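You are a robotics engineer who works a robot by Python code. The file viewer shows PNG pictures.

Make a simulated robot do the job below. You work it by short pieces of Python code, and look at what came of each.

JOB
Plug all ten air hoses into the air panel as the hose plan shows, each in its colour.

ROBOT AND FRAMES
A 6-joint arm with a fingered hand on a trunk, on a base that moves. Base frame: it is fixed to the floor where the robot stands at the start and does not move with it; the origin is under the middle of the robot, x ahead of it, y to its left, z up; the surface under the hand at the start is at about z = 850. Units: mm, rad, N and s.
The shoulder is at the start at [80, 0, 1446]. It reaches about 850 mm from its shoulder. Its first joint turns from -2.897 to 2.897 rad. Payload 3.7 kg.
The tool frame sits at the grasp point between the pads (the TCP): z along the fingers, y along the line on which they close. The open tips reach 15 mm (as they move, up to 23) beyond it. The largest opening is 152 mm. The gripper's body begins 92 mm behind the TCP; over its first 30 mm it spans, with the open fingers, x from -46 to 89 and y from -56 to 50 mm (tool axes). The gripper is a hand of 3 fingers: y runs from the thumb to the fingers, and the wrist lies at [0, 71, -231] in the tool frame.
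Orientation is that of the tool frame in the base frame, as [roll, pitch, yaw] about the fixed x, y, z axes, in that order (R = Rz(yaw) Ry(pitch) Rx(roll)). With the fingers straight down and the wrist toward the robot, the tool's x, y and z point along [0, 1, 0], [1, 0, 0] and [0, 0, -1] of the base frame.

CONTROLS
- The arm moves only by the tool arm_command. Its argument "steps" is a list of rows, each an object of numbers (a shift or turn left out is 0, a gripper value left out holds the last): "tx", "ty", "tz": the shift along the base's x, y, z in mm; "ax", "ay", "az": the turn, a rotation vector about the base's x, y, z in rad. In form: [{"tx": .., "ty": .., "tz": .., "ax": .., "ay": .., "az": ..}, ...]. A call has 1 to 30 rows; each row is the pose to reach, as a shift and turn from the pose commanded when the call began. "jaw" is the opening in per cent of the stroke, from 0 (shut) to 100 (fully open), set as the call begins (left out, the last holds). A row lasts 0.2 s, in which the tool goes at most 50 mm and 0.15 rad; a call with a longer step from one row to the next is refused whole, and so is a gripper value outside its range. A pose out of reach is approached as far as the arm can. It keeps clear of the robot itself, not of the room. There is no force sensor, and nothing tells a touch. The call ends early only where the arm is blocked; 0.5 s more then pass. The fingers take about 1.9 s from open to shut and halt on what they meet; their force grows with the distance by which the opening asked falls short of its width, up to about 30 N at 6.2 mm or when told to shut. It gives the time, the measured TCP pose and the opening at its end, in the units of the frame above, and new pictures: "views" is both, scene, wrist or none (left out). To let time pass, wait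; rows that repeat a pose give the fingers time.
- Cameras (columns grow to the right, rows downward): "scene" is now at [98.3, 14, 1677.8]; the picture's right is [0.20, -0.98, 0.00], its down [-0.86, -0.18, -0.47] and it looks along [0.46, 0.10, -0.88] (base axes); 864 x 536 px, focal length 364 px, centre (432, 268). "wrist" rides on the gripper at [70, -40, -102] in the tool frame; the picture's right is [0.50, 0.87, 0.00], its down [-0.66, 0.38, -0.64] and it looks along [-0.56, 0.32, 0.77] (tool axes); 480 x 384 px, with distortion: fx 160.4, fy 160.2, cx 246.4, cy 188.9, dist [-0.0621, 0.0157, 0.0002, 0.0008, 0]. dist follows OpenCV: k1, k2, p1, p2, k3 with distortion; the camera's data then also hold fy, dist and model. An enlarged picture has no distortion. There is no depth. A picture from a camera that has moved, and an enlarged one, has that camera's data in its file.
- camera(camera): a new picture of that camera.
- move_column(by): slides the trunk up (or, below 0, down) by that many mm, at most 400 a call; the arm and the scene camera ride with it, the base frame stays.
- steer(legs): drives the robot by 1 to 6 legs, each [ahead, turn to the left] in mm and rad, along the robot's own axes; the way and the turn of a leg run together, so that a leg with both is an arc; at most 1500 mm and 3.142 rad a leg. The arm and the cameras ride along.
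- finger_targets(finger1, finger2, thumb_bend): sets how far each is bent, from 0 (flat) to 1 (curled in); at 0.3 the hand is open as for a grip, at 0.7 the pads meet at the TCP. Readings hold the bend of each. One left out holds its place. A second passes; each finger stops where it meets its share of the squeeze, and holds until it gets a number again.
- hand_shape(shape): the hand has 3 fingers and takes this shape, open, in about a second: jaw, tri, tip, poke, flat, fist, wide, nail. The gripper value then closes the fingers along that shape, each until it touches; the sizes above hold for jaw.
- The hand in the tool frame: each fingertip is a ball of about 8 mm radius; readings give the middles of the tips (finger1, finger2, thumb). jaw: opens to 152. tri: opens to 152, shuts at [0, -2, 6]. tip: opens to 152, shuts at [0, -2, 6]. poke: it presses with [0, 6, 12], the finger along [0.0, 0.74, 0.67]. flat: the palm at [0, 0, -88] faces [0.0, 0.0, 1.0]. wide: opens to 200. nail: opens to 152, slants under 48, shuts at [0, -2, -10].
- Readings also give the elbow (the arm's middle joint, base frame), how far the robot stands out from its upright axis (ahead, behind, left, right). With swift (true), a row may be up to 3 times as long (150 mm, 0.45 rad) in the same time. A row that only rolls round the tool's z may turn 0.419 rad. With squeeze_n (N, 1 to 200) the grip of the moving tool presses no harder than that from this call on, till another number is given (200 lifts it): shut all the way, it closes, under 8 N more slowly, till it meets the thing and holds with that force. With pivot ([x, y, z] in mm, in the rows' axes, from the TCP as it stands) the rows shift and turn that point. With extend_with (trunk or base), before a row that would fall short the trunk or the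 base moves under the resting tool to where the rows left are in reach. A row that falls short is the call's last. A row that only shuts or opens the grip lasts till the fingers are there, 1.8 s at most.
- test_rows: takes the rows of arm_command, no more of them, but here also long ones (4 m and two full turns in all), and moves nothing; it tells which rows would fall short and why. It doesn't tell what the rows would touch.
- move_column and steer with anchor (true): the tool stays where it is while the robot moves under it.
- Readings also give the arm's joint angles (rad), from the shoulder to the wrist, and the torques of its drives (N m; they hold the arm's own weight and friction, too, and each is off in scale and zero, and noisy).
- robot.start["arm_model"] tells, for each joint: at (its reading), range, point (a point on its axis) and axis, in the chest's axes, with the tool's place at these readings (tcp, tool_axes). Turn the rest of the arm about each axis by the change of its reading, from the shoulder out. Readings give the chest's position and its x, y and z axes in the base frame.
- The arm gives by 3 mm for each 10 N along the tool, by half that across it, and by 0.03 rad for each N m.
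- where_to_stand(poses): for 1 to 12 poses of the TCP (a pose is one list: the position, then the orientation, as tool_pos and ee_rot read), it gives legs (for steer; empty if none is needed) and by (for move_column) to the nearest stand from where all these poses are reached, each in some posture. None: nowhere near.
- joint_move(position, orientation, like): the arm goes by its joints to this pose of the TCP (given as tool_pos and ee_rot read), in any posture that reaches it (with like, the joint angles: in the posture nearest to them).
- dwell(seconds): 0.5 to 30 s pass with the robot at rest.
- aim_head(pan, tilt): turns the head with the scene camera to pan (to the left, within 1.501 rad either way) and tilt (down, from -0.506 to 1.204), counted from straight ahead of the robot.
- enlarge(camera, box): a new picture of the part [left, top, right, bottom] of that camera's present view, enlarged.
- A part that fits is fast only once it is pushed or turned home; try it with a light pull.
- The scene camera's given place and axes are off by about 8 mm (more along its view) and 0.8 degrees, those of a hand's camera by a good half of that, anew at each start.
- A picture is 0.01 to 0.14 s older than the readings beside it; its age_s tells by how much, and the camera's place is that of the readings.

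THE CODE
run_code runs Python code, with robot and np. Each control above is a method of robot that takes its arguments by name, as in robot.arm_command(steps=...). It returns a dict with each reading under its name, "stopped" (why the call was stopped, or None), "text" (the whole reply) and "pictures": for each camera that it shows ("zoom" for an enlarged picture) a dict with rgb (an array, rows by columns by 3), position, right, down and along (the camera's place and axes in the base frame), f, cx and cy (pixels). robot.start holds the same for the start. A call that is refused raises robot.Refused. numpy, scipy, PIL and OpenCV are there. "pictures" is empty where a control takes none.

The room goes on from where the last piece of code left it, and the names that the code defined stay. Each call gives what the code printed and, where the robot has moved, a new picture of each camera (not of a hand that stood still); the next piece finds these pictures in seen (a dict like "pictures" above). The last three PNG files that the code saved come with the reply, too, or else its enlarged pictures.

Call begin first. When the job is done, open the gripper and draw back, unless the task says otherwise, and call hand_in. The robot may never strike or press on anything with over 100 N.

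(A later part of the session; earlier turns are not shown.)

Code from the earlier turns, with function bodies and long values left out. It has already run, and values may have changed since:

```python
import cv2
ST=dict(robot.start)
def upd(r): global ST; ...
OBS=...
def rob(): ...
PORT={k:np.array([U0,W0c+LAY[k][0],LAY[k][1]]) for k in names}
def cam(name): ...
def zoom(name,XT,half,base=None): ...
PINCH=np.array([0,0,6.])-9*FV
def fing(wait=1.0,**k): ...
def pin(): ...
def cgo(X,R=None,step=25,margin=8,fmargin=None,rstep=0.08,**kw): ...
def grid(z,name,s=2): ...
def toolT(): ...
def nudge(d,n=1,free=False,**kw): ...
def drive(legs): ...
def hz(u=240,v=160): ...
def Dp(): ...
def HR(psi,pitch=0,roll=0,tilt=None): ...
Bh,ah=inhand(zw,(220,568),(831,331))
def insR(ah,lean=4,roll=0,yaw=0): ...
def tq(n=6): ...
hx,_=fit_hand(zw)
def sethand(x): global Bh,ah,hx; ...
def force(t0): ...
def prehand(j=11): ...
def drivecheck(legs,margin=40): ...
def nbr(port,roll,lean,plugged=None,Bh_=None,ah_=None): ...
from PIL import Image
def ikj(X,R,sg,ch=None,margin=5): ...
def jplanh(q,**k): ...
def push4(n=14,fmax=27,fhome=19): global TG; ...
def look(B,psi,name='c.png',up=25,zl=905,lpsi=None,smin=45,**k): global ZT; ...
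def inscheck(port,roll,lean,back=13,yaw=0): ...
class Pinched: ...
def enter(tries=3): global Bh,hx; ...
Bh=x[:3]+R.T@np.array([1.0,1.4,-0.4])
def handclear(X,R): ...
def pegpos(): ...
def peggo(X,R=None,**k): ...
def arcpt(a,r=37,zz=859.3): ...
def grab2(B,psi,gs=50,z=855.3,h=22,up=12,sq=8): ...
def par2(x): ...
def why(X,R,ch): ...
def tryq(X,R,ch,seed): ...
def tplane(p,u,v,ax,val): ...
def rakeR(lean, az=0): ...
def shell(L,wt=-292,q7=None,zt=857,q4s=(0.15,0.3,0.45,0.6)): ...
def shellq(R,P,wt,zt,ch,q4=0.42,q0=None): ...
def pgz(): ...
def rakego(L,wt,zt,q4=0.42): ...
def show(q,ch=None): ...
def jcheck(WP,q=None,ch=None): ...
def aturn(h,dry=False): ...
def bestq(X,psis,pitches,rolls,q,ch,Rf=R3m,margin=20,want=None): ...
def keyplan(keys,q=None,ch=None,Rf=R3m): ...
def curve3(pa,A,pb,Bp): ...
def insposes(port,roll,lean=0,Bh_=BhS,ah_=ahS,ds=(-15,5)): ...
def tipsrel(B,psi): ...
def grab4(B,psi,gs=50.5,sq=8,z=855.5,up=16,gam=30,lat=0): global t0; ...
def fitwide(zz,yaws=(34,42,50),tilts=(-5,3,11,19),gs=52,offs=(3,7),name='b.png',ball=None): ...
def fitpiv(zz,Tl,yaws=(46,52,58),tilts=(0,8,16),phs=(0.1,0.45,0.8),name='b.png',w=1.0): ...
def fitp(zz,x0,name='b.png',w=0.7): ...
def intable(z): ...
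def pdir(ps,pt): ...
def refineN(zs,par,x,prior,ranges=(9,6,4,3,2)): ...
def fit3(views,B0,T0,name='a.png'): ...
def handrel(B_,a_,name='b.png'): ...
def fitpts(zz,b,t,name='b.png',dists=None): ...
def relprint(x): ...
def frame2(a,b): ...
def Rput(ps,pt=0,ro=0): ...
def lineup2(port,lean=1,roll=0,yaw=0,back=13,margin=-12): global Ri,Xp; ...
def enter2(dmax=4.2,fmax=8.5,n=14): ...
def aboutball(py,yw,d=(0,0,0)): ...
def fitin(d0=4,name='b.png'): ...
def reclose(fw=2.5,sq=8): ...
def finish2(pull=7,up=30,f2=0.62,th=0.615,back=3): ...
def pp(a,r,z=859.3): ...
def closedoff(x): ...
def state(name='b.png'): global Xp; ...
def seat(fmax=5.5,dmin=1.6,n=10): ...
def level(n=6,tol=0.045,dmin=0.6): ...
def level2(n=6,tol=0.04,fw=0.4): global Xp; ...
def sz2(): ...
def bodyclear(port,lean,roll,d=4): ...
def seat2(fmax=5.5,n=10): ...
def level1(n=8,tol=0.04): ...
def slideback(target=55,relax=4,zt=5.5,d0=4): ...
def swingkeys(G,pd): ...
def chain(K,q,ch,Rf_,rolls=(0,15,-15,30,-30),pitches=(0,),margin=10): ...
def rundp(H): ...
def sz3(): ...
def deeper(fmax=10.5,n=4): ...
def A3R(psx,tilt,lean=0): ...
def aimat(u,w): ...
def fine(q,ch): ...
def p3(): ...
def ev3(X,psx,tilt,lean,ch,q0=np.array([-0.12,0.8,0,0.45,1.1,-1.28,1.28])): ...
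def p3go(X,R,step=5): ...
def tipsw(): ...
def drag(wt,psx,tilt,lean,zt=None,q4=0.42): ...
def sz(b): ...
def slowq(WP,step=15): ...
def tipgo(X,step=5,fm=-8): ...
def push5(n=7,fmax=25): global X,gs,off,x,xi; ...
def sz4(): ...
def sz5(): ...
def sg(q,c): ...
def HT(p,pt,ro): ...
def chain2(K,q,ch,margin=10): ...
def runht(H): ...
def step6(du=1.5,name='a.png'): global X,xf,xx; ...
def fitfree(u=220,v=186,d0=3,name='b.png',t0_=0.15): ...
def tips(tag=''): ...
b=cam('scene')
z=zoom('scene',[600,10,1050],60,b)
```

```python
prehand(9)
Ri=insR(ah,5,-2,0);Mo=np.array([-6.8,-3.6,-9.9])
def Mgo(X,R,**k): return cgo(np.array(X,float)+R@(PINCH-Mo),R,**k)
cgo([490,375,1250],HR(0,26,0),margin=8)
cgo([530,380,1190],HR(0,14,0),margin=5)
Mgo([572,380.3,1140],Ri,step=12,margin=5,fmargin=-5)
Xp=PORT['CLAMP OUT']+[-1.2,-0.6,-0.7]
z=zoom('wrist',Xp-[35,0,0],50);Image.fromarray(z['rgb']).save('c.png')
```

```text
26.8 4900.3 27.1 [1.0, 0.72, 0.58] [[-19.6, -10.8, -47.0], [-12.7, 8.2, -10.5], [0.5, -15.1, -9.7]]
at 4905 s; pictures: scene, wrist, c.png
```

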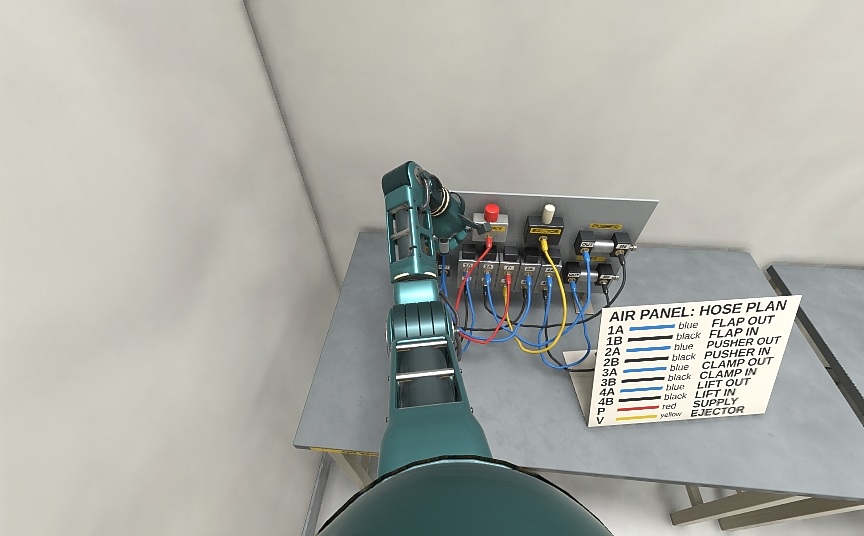

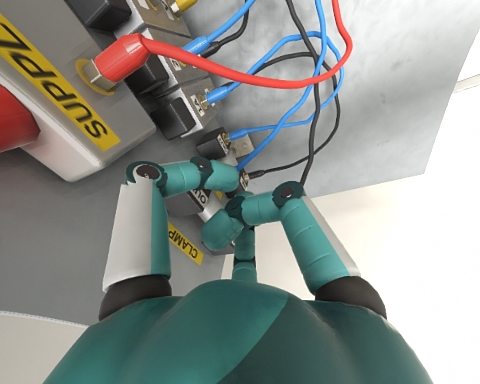

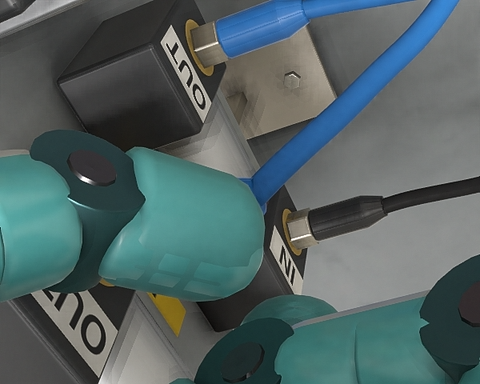

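```python
b=cam('scene')
z=zoom('scene',[595,215,985],62,b);grid(z,'b.png',1.6)
Mgo([572,380.3,1103.2+15],Ri,step=7,margin=3,fmargin=-12);upd(robot.dwell(seconds=0.5))
xx,X,xf=fitfree(214,188,name='a.png',t0_=0.0,d0=10)
```

```text
ring [ 618.5  380.7 1103.7] plug [ 9.49 -0.02  0.02] s 35 gs 56.5 off [  0.4   1.6 -15.8] D 26.8
at 4907 s; pictures: scene, wrist, b.png, a.png
```

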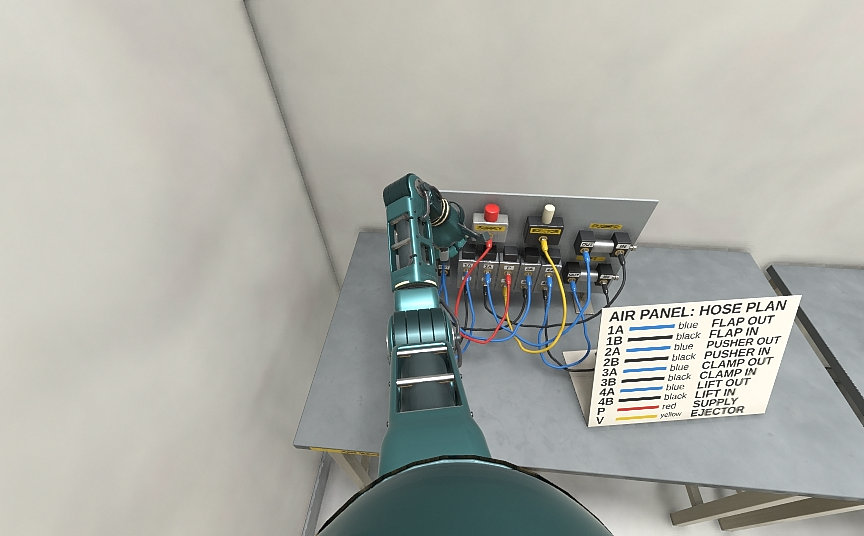

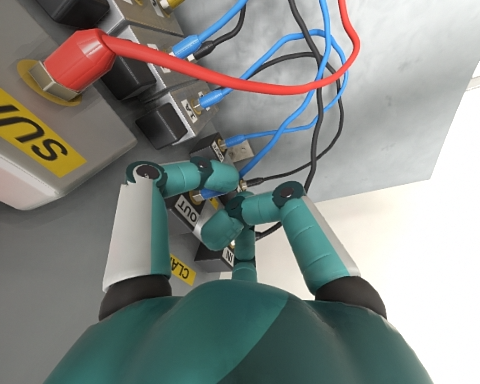

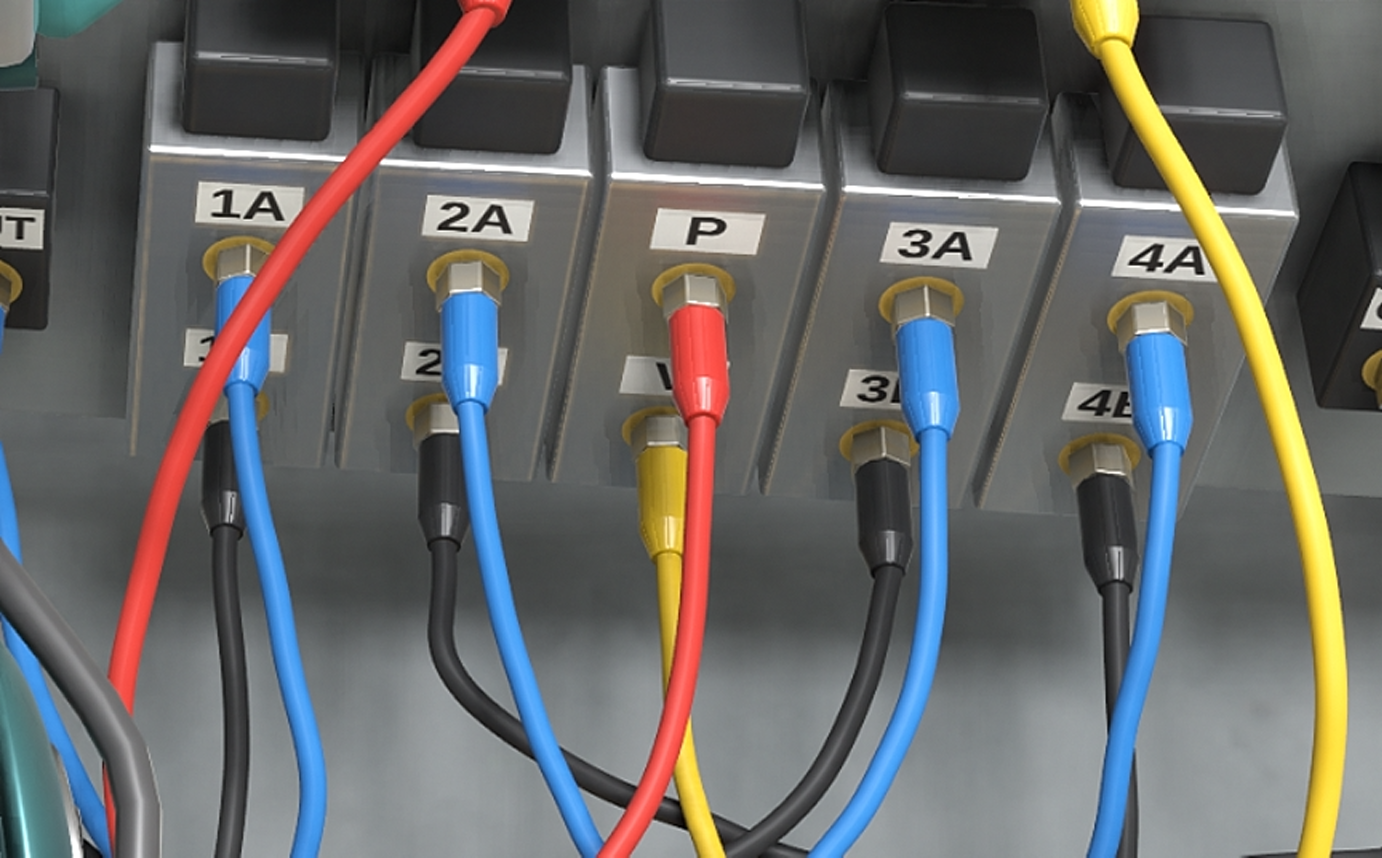

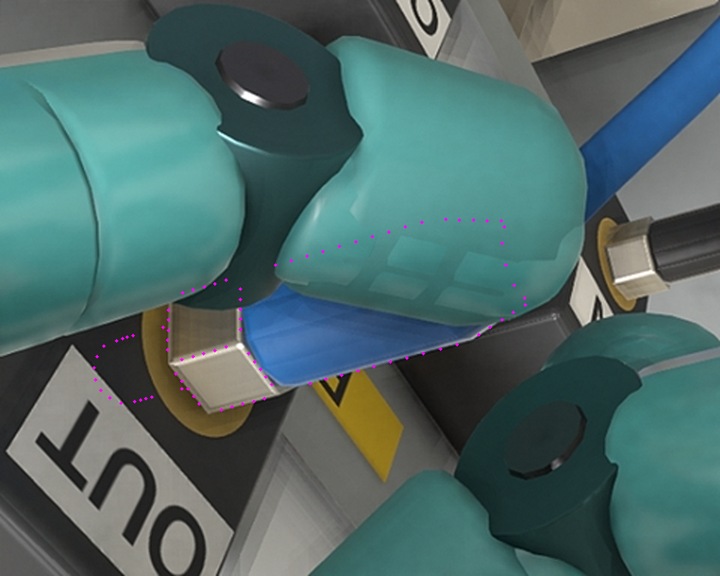

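```python
Xp=X.copy();sethand(xx);tq0=tq(2)
for i in range(4):
    nudge([0.3,0.2,-2.9]);xx,X,xf=fitfree(212,192,name='a.png',t0_=0.01,d0=9.8);sethand(xx);print(force(tq0).round(1))
z=zoom('wrist',Xp-[35,0,0],40);Image.fromarray(z['rgb']).save('c.png')
```

```text
ring [ 618.6  380.9 1103.2] plug [ 9.46 -0.01  0.03] s 38 gs 56.4 off [  0.4   1.6 -13.3] D 26.8
[ 0.1 -0.  -0.3]
ring [ 618.2  381.  1103.4] plug [ 9.4  -0.01  0.03] s 45 gs 55.7 off [  0.3   1.5 -10.3] D 26.8
[ 0.5 -0.2 -0.4]
ring [ 618.9  381.3 1103.4] plug [ 9.32 -0.01  0.02] s 48 gs 56.0 off [ 0.2  1.4 -7.2] D 26.8
[0.3 0.1 0.5]
ring [ 618.6  380.7 1102.5] plug [ 9.34 -0.02  0.03] s 47 gs 55.5 off [ 0.2  0.7 -5.4] D 26.8
[ 0.   0.3 -0.3]
at 4910 s; pictures: scene, wrist, a.png, c.png
```

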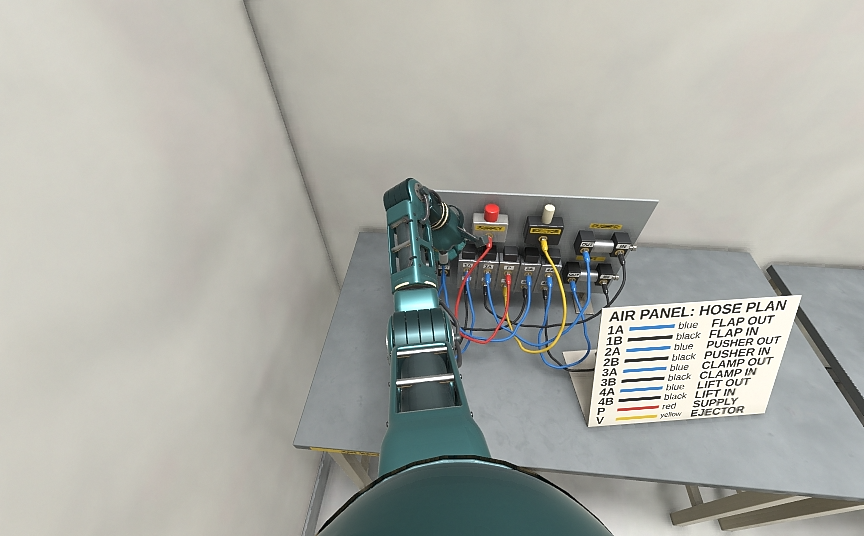

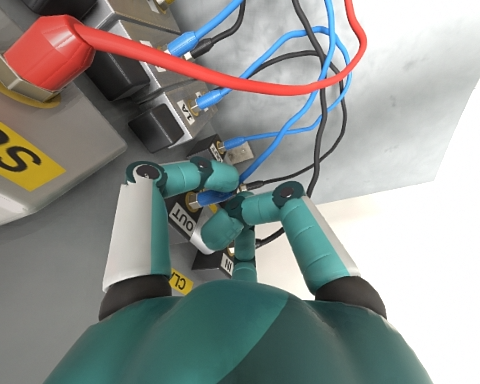

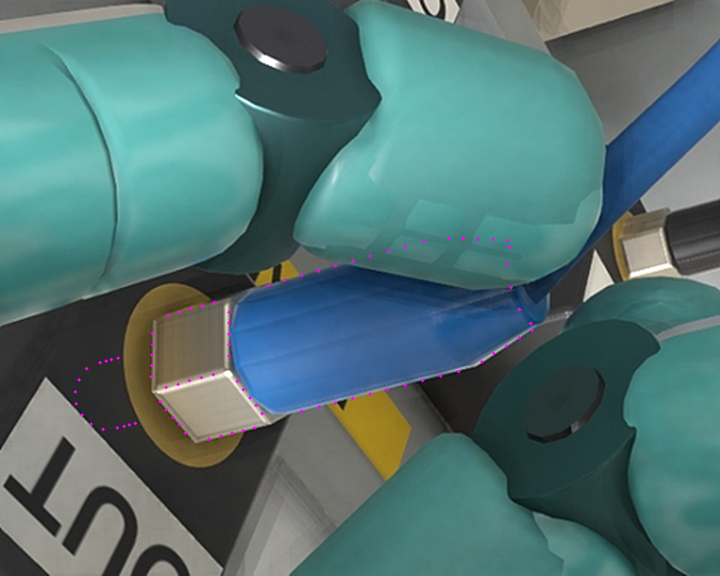

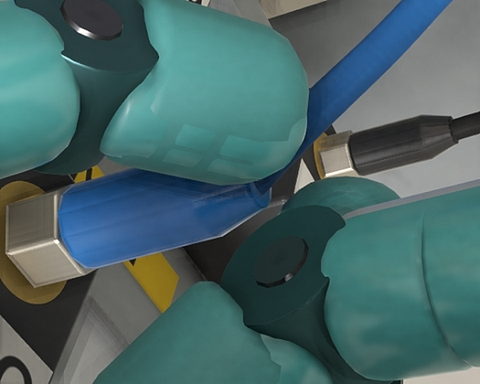

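```python
nudge([0,0.2,-1.6]);reclose(fw=0.8,sq=10);tips()
xx,X,xf=fitfree(210,194,name='a.png',t0_=0.01,d0=9.5);sethand(xx);Xp=X.copy();print(force(tq0).round(1))
```

```text
19.5 4911.9 0.0 [0.82, 0.72, 0.63] [[-5.2, -3.1, -16.5], [-9.7, 6.1, -5.6], [0.2, -10.7, -5.0]]
15.9 4914.2 31.2 [1.0, 0.73, 0.65] [[-18.9, -10.4, -46.9], [-7.6, 5.2, -4.7], [-0.1, -8.8, -5.7]]
 [1.0, 0.73, 0.65] D 15.9 M [-3.8 -1.8 -5.2] f1 [-18.9 -10.4 -46.9] sep world [-2.2 15.7 -1.7] t 4914.2
ring [ 618.6  381.  1103.6] plug [ 9.71 -0.03  0.05] s 40 gs 57.6 off [0.  2.5 0.9] D 15.9
[-2.1  1.2 -1.7]
at 4914 s; pictures: scene, wrist, a.png
```

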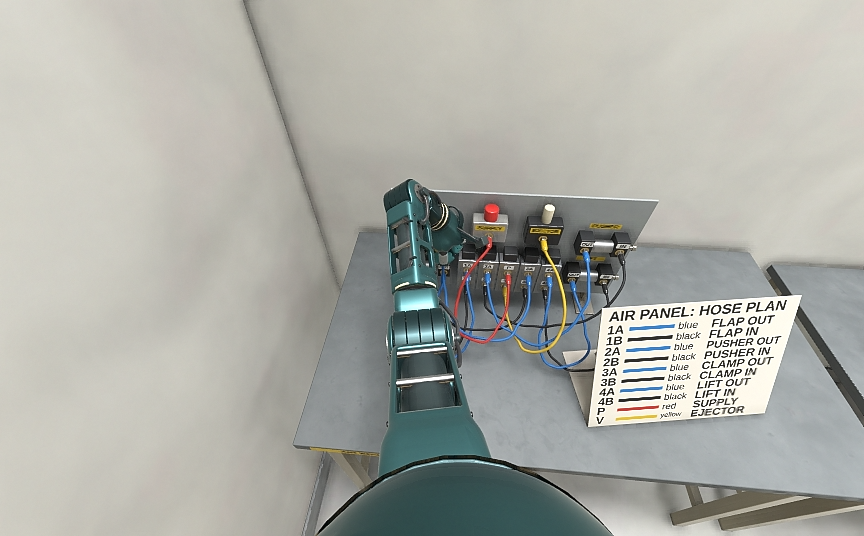

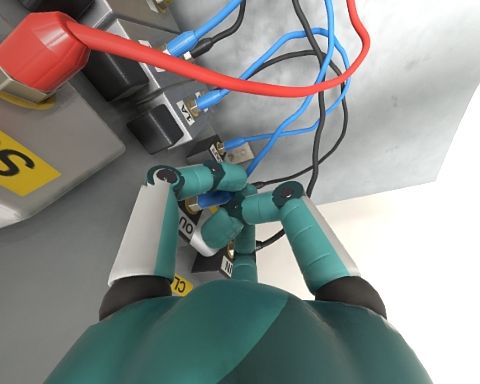

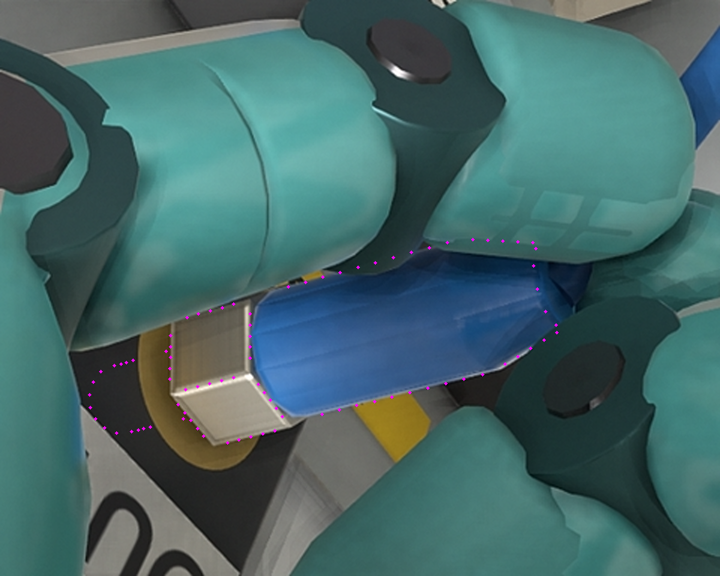

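```python
nudge([0.5,0.8,2.6],2);ims=[];tot=0
for i in range(9):
    nudge([2,0,0]);tot+=2;xx,X,xf=fitfree(210,194,name='a.png',t0_=0.01,d0=9.7);F=force(tq0);print(F.round(0));Xp=X.copy()
    if np.linalg.norm(F)>15 or Dp()>19: break
ims.append(hz(205,200)['rgb'])
for i in range(12):
    nudge([-2.5,0,0]);tot-=2.5;xx,X,xf=fitfree(210,194,name='a.png',t0_=0.01,d0=9.7);F=force(tq0);print(tot,F.round(0));Xp=X.copy()
    if F[0]<-4.5 or tot<-10 or xf[0]<8: break
ims.append(hz(205,200)['rgb']);Image.fromarray(np.hstack(ims)).save('c.png')
```

```text
ring [ 618.5  380.9 1104.4] plug [ 9.59 -0.06  0.  ] s 37 gs 54.8 off [0.1 2.6 1.8] D 15.9
[2. 1. 1.]
ring [ 619.7  381.  1104.2] plug [ 9.53 -0.06 -0.01] s 36 gs 52.9 off [0.1 2.2 2. ] D 16.4
[3. 1. 1.]
ring [ 621.5  380.9 1104.1] plug [ 9.49 -0.06 -0.01] s 37 gs 53.1 off [0.1 1.8 2.6] D 15.6
[6. 0. 1.]
ring [ 622.7  381.  1104.9] plug [ 9.61 -0.06 -0.  ] s 37 gs 52.5 off [0.1 2.1 3. ] D 15.6
[8. 1. 1.]
ring [ 624.1  380.7 1105.3] plug [ 9.92 -0.08  0.01] s 37 gs 52.2 off [0.2 2.6 2.6] D 15.6
[11.  1.  1.]
ring [ 625.7  380.5 1105.4] plug [ 9.9  -0.08  0.  ] s 36 gs 51.7 off [0.2 2.3 3.1] D 15.6
[12.  1.  1.]
ring [ 625.8  380.2 1106. ] plug [ 9.81 -0.07 -0.01] s 35 gs 49.8 off [0.1 1.5 4.5] D 15.6
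[15.  1.  2.]
ring [ 626.3  380.2 1106.6] plug [ 9.85 -0.07 -0.01] s 33 gs 48.3 off [0.1 1.2 5.1] D 15.6
[15.  2.  4.]
ring [ 624.   380.6 1106.1] plug [10.09 -0.07 -0.  ] s 33 gs 48.7 off [0.2 1.9 4.4] D 15.6
13.5 [12.  1.  3.]
ring [ 621.7  380.8 1105.8] plug [10.   -0.07 -0.01] s 33 gs 48.8 off [0.2 1.8 4.4] D 15.6
11.0 [9. 2. 3.]
ring [ 619.7  380.8 1105.6] plug [ 9.74 -0.05 -0.02] s 33 gs 49.0 off [0.2 1.3 5. ] D 15.6
8.5 [6. 2. 2.]
ring [ 618.4  380.8 1105.4] plug [ 9.72 -0.05 -0.03] s 36 gs 50.2 off [0.2 1.1 5. ] D 15.6
6.0 [3. 2. 1.]
ring [ 617.5  380.6 1104.6] plug [ 9.87 -0.06 -0.03] s 36 gs 51.9 off [0.2 1.4 4.2] D 15.6
3.5 [0. 2. 2.]
ring [ 616.8  380.7 1103.4] plug [ 9.88 -0.06 -0.02] s 37 gs 53.8 off [0.2 1.7 2.8] D 15.6
1.0 [-2.  1.  2.]
ring [ 617.2  379.9 1103.5] plug [10.13 -0.06 -0.01] s 38 gs 57.9 off [0.1 1.7 1.7] D 14.5
-1.5 [-1.  1. -0.]
ring [ 616.8  380.8 1103.4] plug [ 9.94 -0.06  0.01] s 38 gs 59.7 off [0.1 2.5 0.6] D 14.5
-4.0 [-2. -0. -1.]
ring [ 617.2  380.8 1102.6] plug [ 9.64 -0.04  0.03] s 35 gs 62.3 off [ 0.1  1.7 -1.3] D 14.5
-6.5 [-5.  1. -0.]
at 4924 s; pictures: scene, wrist, a.png, c.png
```

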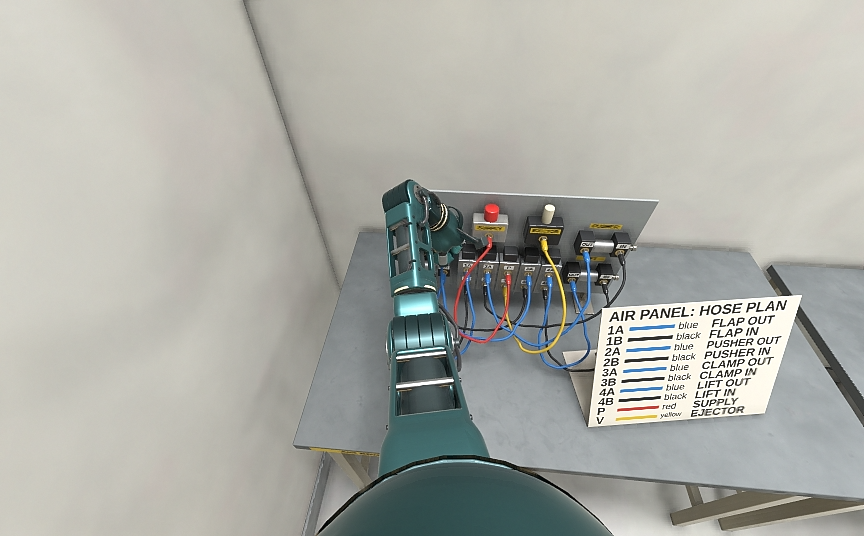

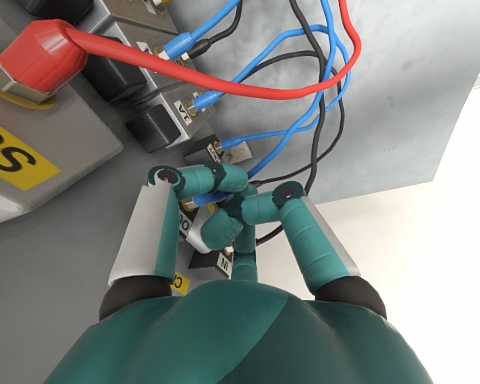

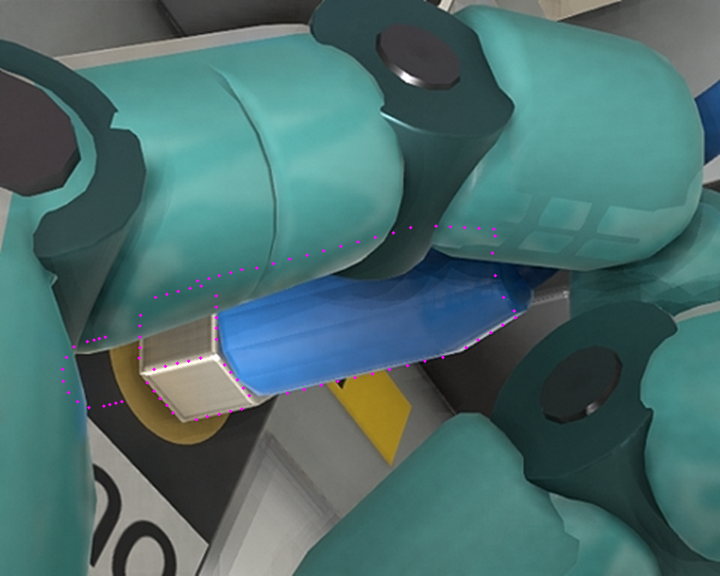

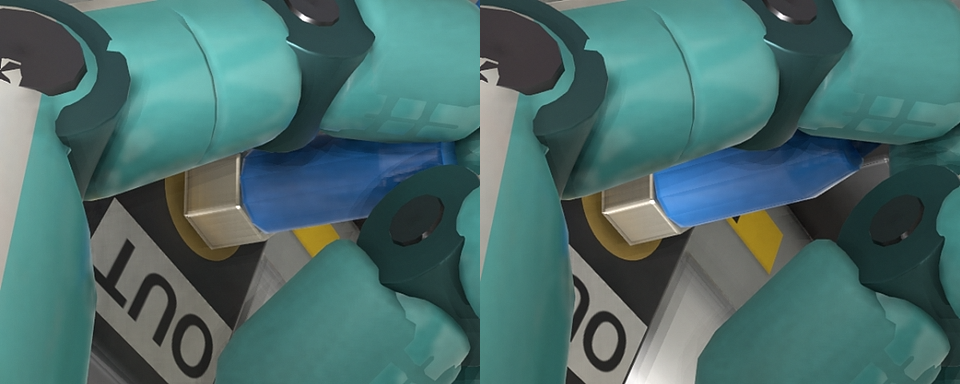

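```python
nudge([4,0,0],2)
fing(finger2=0.62,thumb_bend=0.615,wait=0.5);print(Dp(),force(tq0).round(0))
nudge([-1,0,0]);nudge(-32*toolT()[1][:,2],5);print(force(tq0).round(0))
cgo(pin()[0]+[-35,0,50],HR(0,16,0),margin=-5,fmargin=-25)
cgo(pin()[0]+[-40,0,60],HR(0,26,0),margin=0,fmargin=-10)
print(pin()[0])
z=zoom('wrist',PORT['CLAMP OUT']-[25,0,0],35);Image.fromarray(z['rgb']).save('c.png')
```

```text
31.9 [-1.  1.  1.]
[-1.  0.  0.]
[ 492.649  382.531 1248.674]
at 4931 s; pictures: scene, wrist, c.png
```

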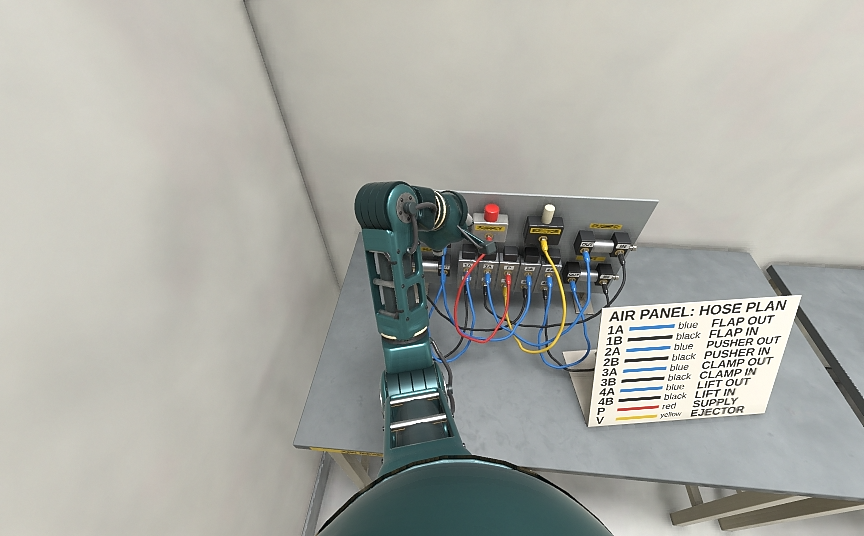

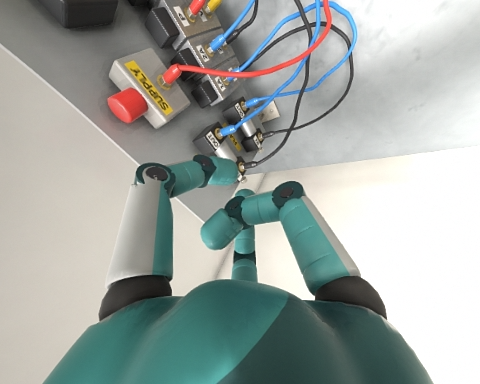

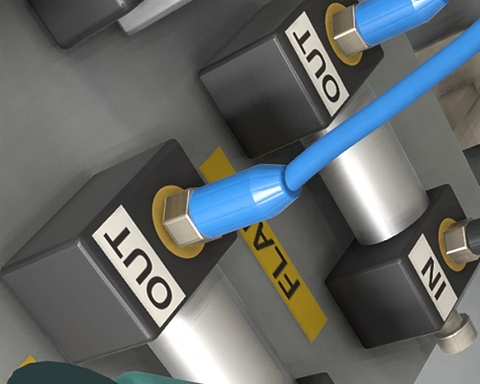

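```python
jplanh(np.array([0.0,0.45,0,2.3,-0.3,-1.75,-1.8]))
legs=[[-110,0]];drivecheck(legs,30);drive(legs);print(rob())
jplanh(np.array([0.9,0.45,0,2.3,-0.3,-1.75,-1.8]))
print(pin()[0],ST['joint angles'])
```

```text
[-215.155  337.039    0.008]
[ 189.769  -43.407 1281.968] [0.897, 0.457, 0.0, 2.302, -0.307, -1.761, -1.799]
at 4939 s; pictures: scene, wrist
```

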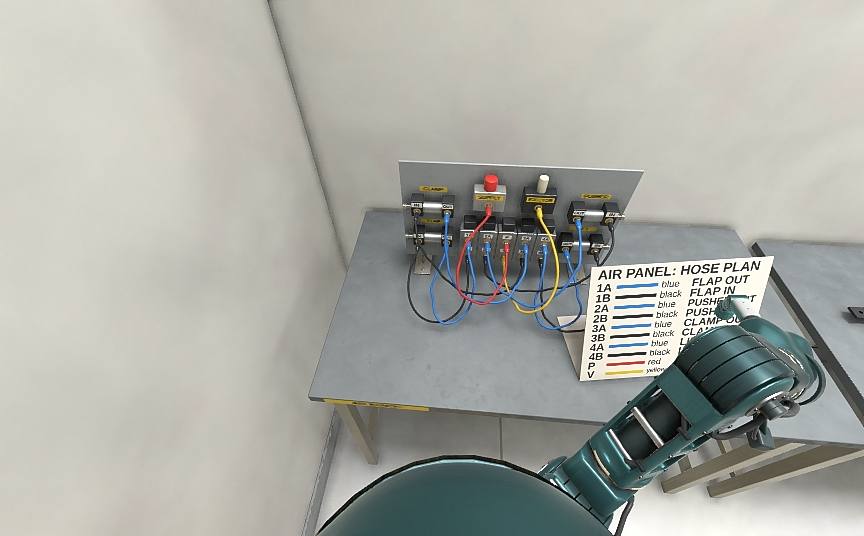

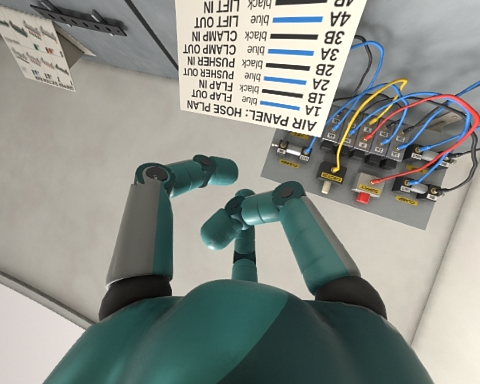

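```python
upd(robot.hand_shape(shape='jaw'));upd(robot.arm_command(steps=[{}]*3,jaw=100,squeeze_n=200));print(ST['opening'])
b=cam('scene')
def enl(box,name,s=2):
    z=robot.enlarge(camera='scene',box=box)['pictures']['zoom'];grid(z,name,s)
enl([390,170,650,340],'a.png',2)
enl([400,225,560,335],'b.png',2)
enl([475,205,635,340],'c.png',2)
```

```text
151.4
at 4940 s; pictures: scene, wrist, a.png, b.png, c.png
```

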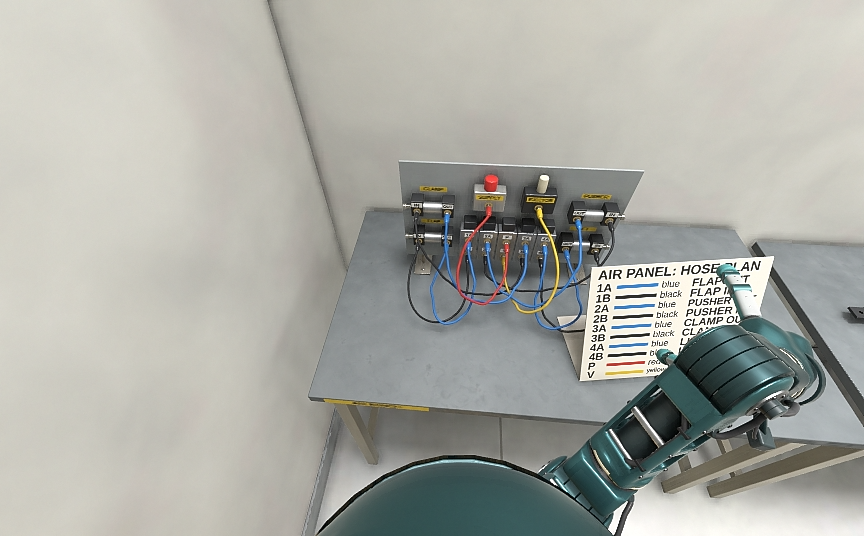

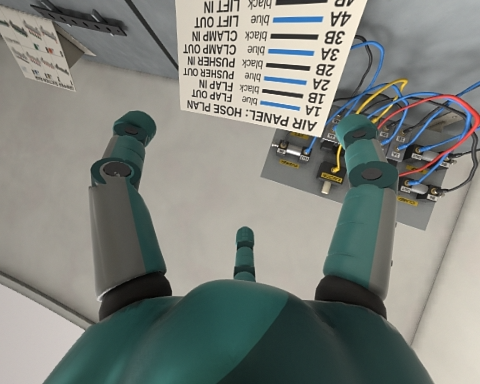

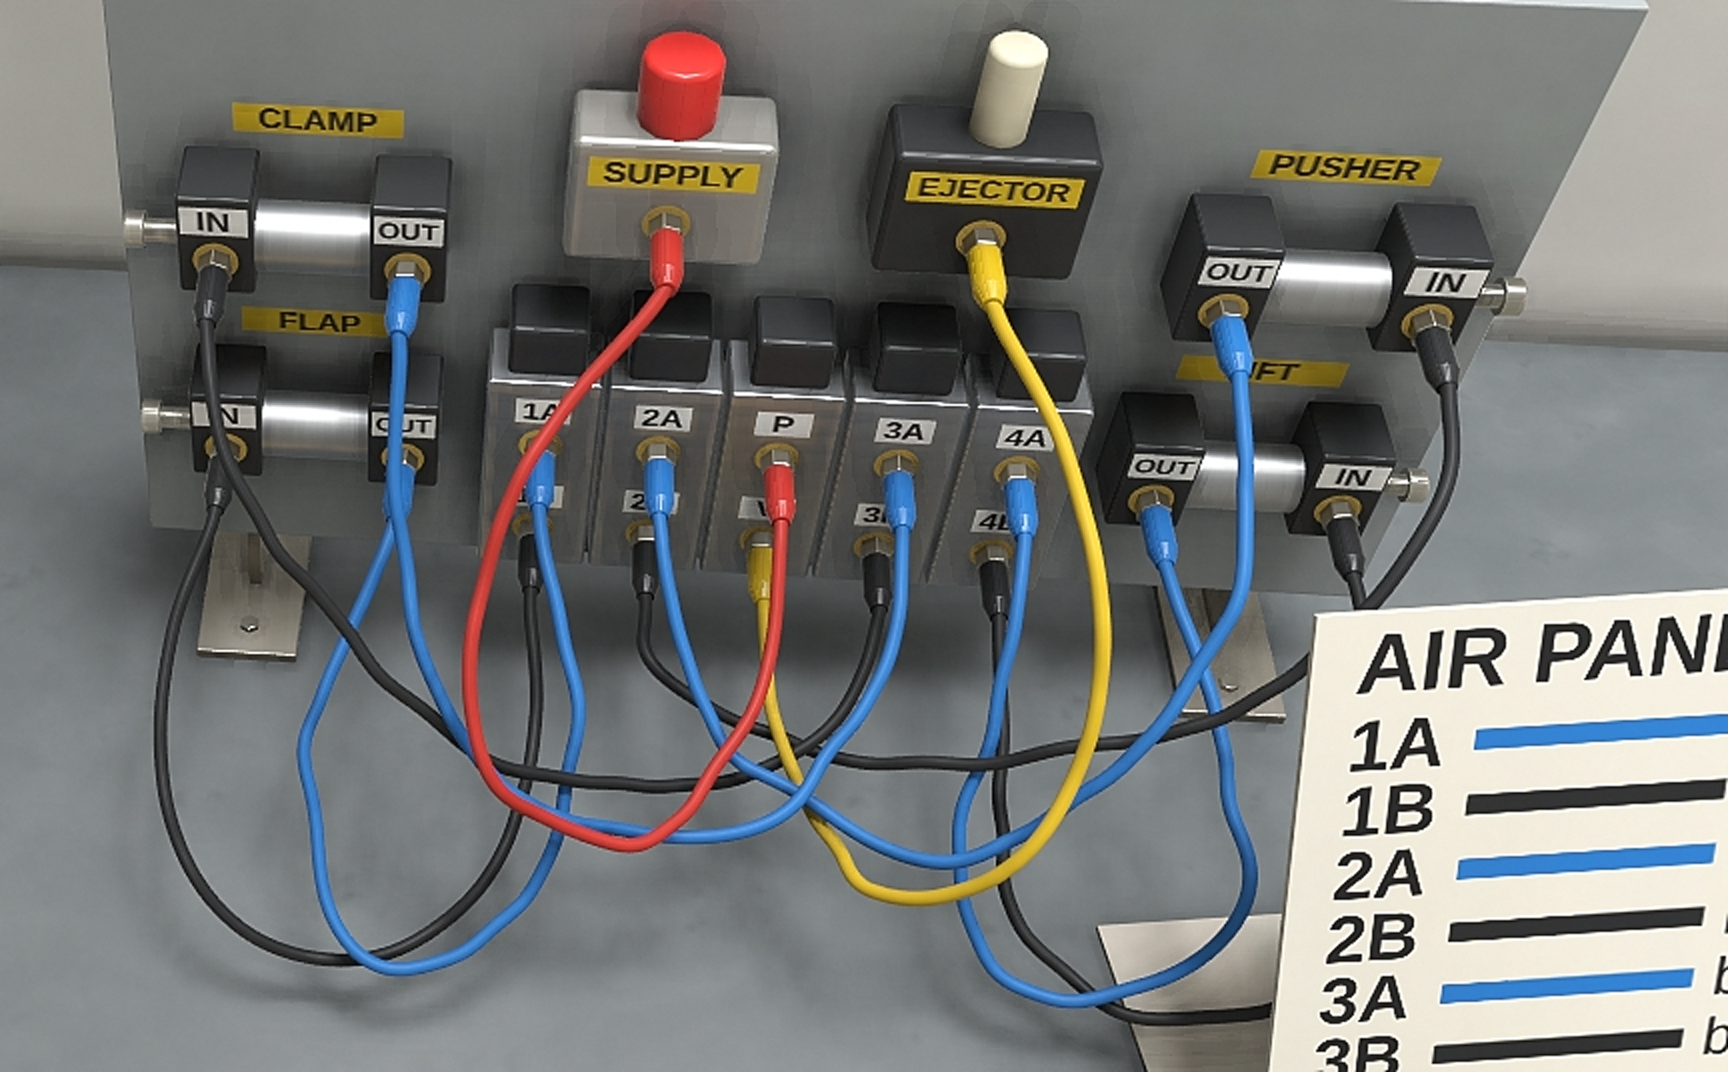

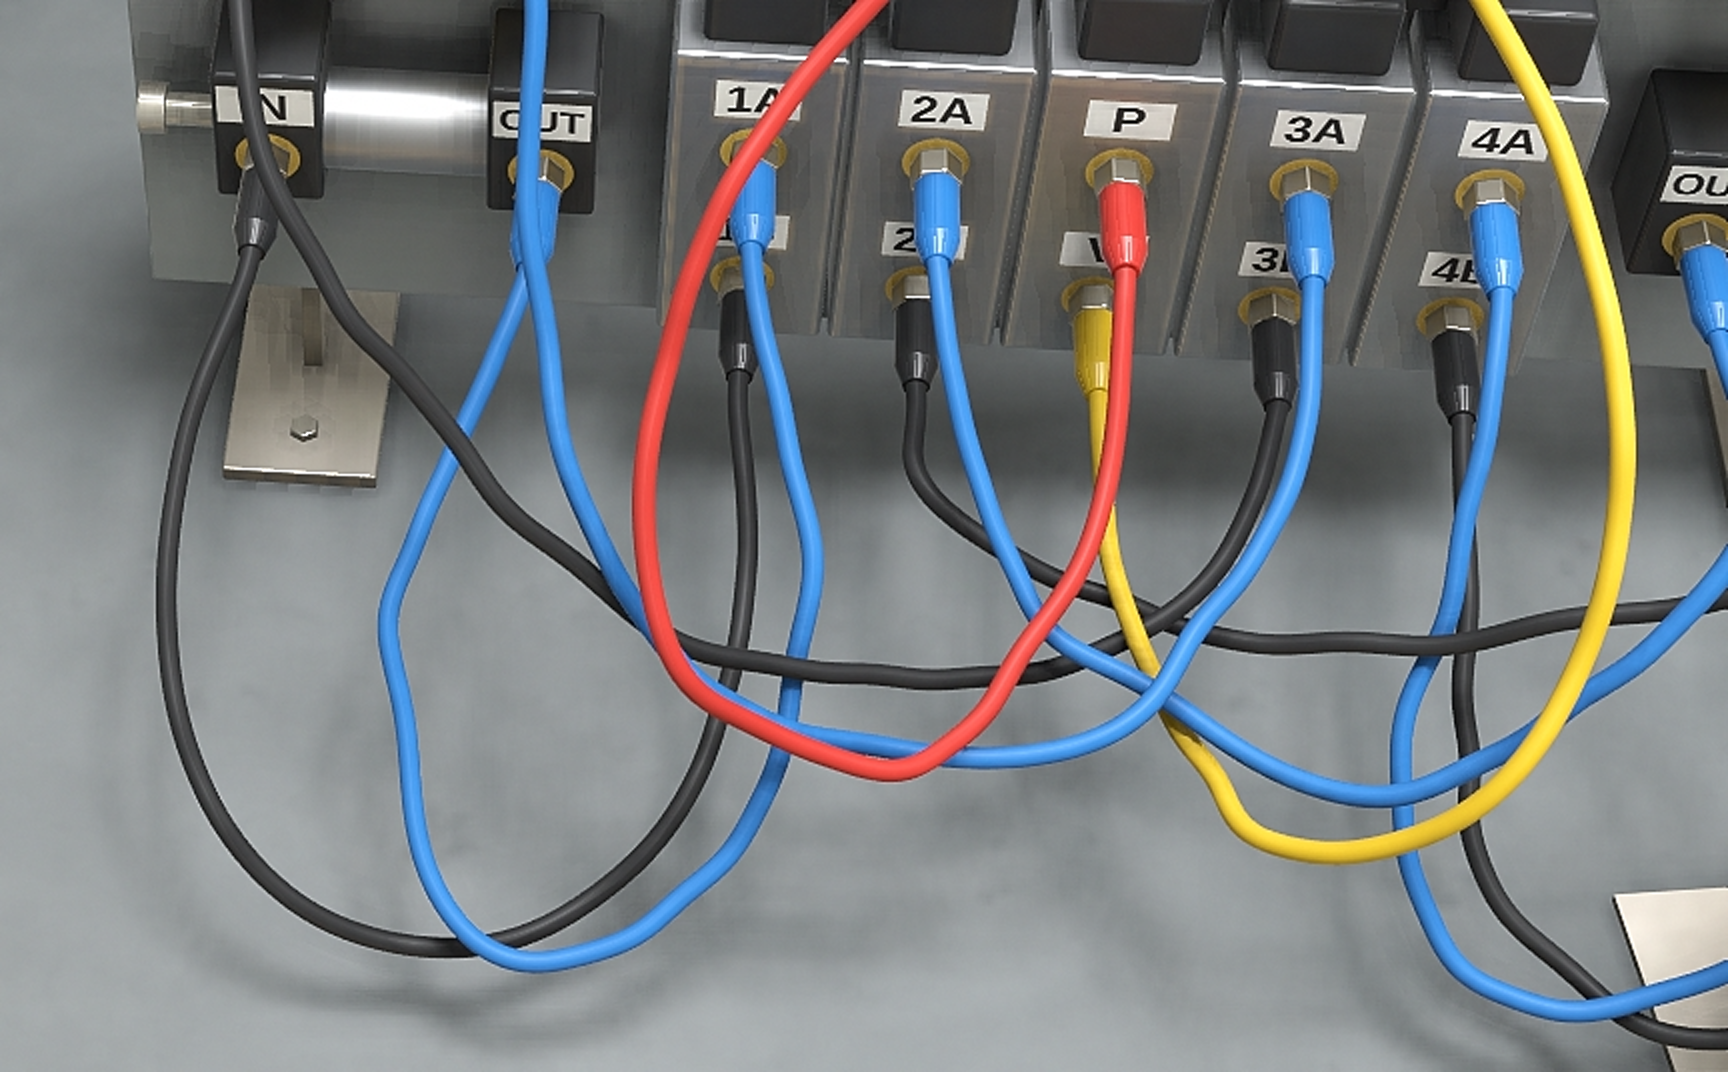

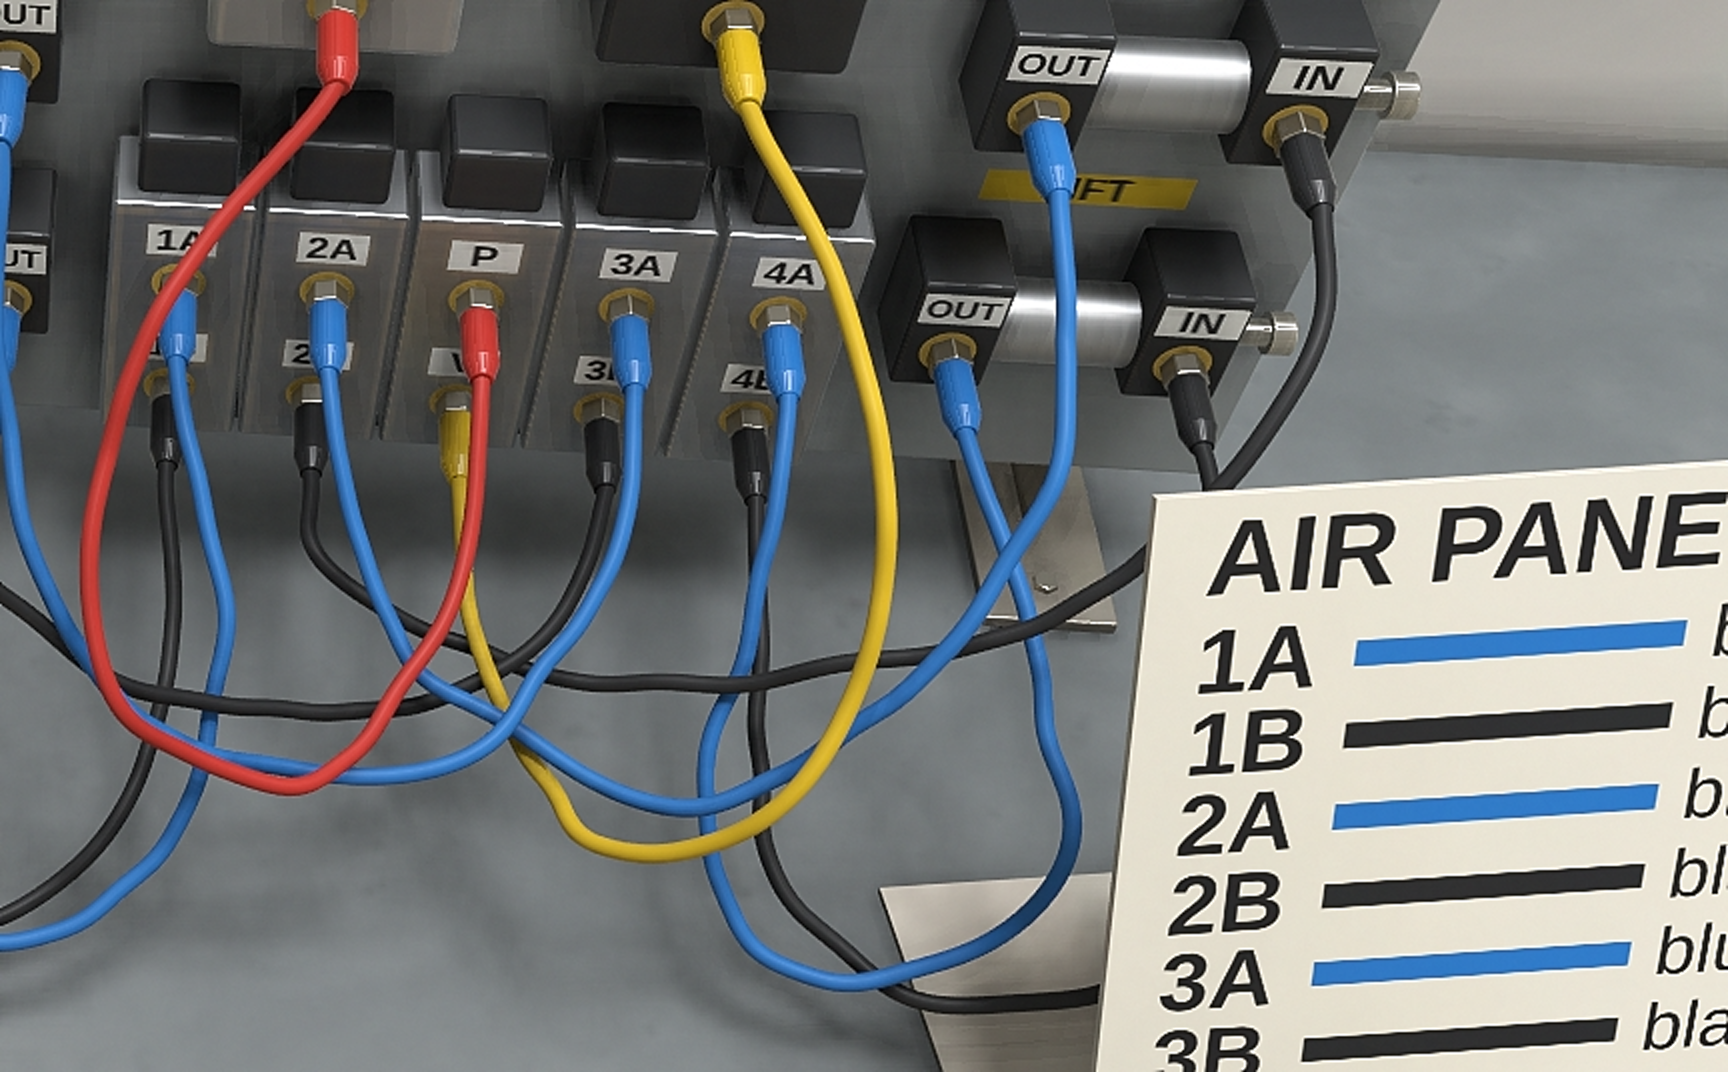

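```python
z0=robot.enlarge(camera='scene',box=[390,170,650,340])['pictures']['zoom']['rgb']
upd(robot.dwell(seconds=5))
z1=robot.enlarge(camera='scene',box=[390,170,650,340])['pictures']['zoom']['rgb']
d=np.abs(cv2.GaussianBlur(z0,(5,5),0).astype(int)-cv2.GaussianBlur(z1,(5,5),0).astype(int)).max(2);print((d>40).sum(),ST['opening'])
Image.fromarray(z1).save('a.png')
```

```text
0 151.4
at 4945 s; pictures: scene, wrist, a.png
```

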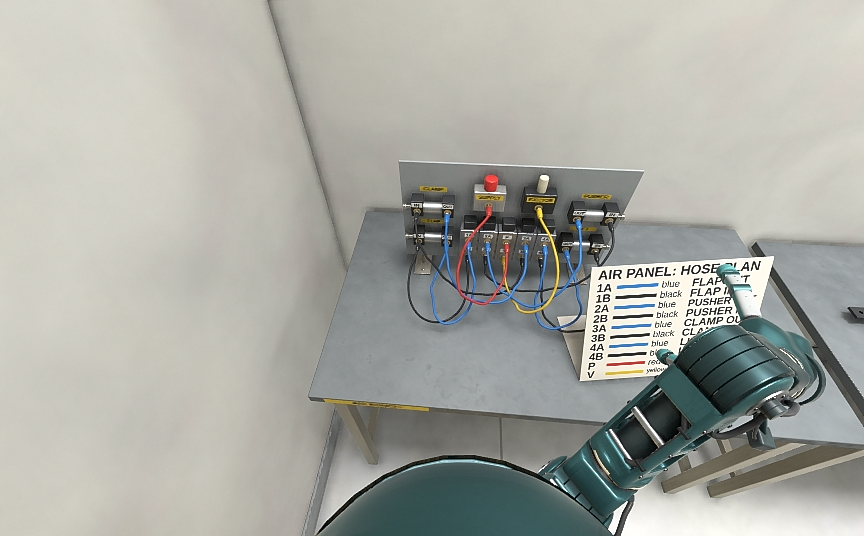

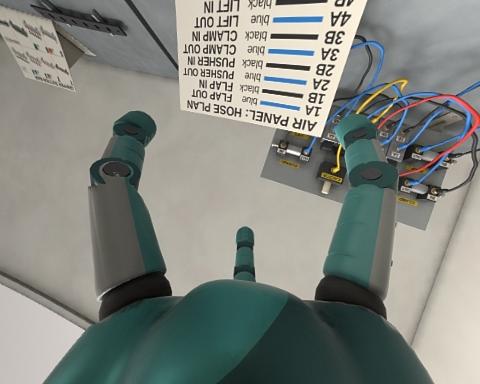

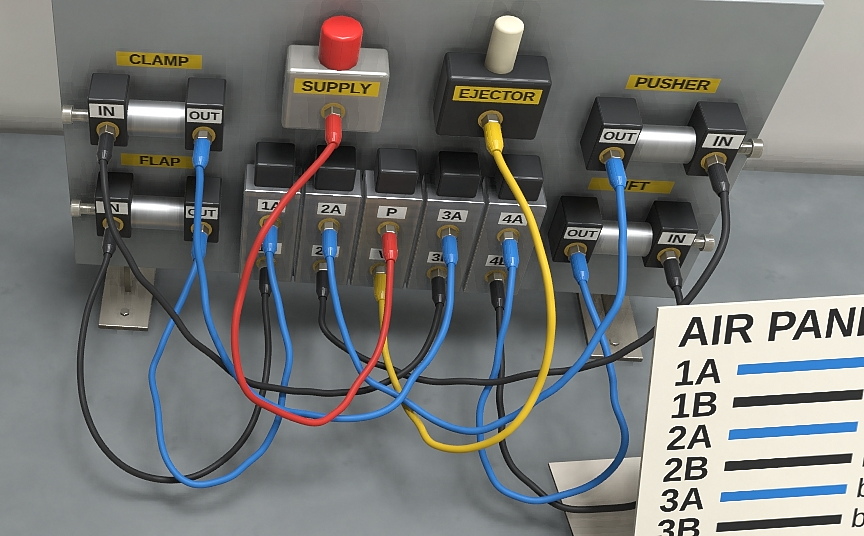

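Request:
hand_in()

```text
Handed in.
```

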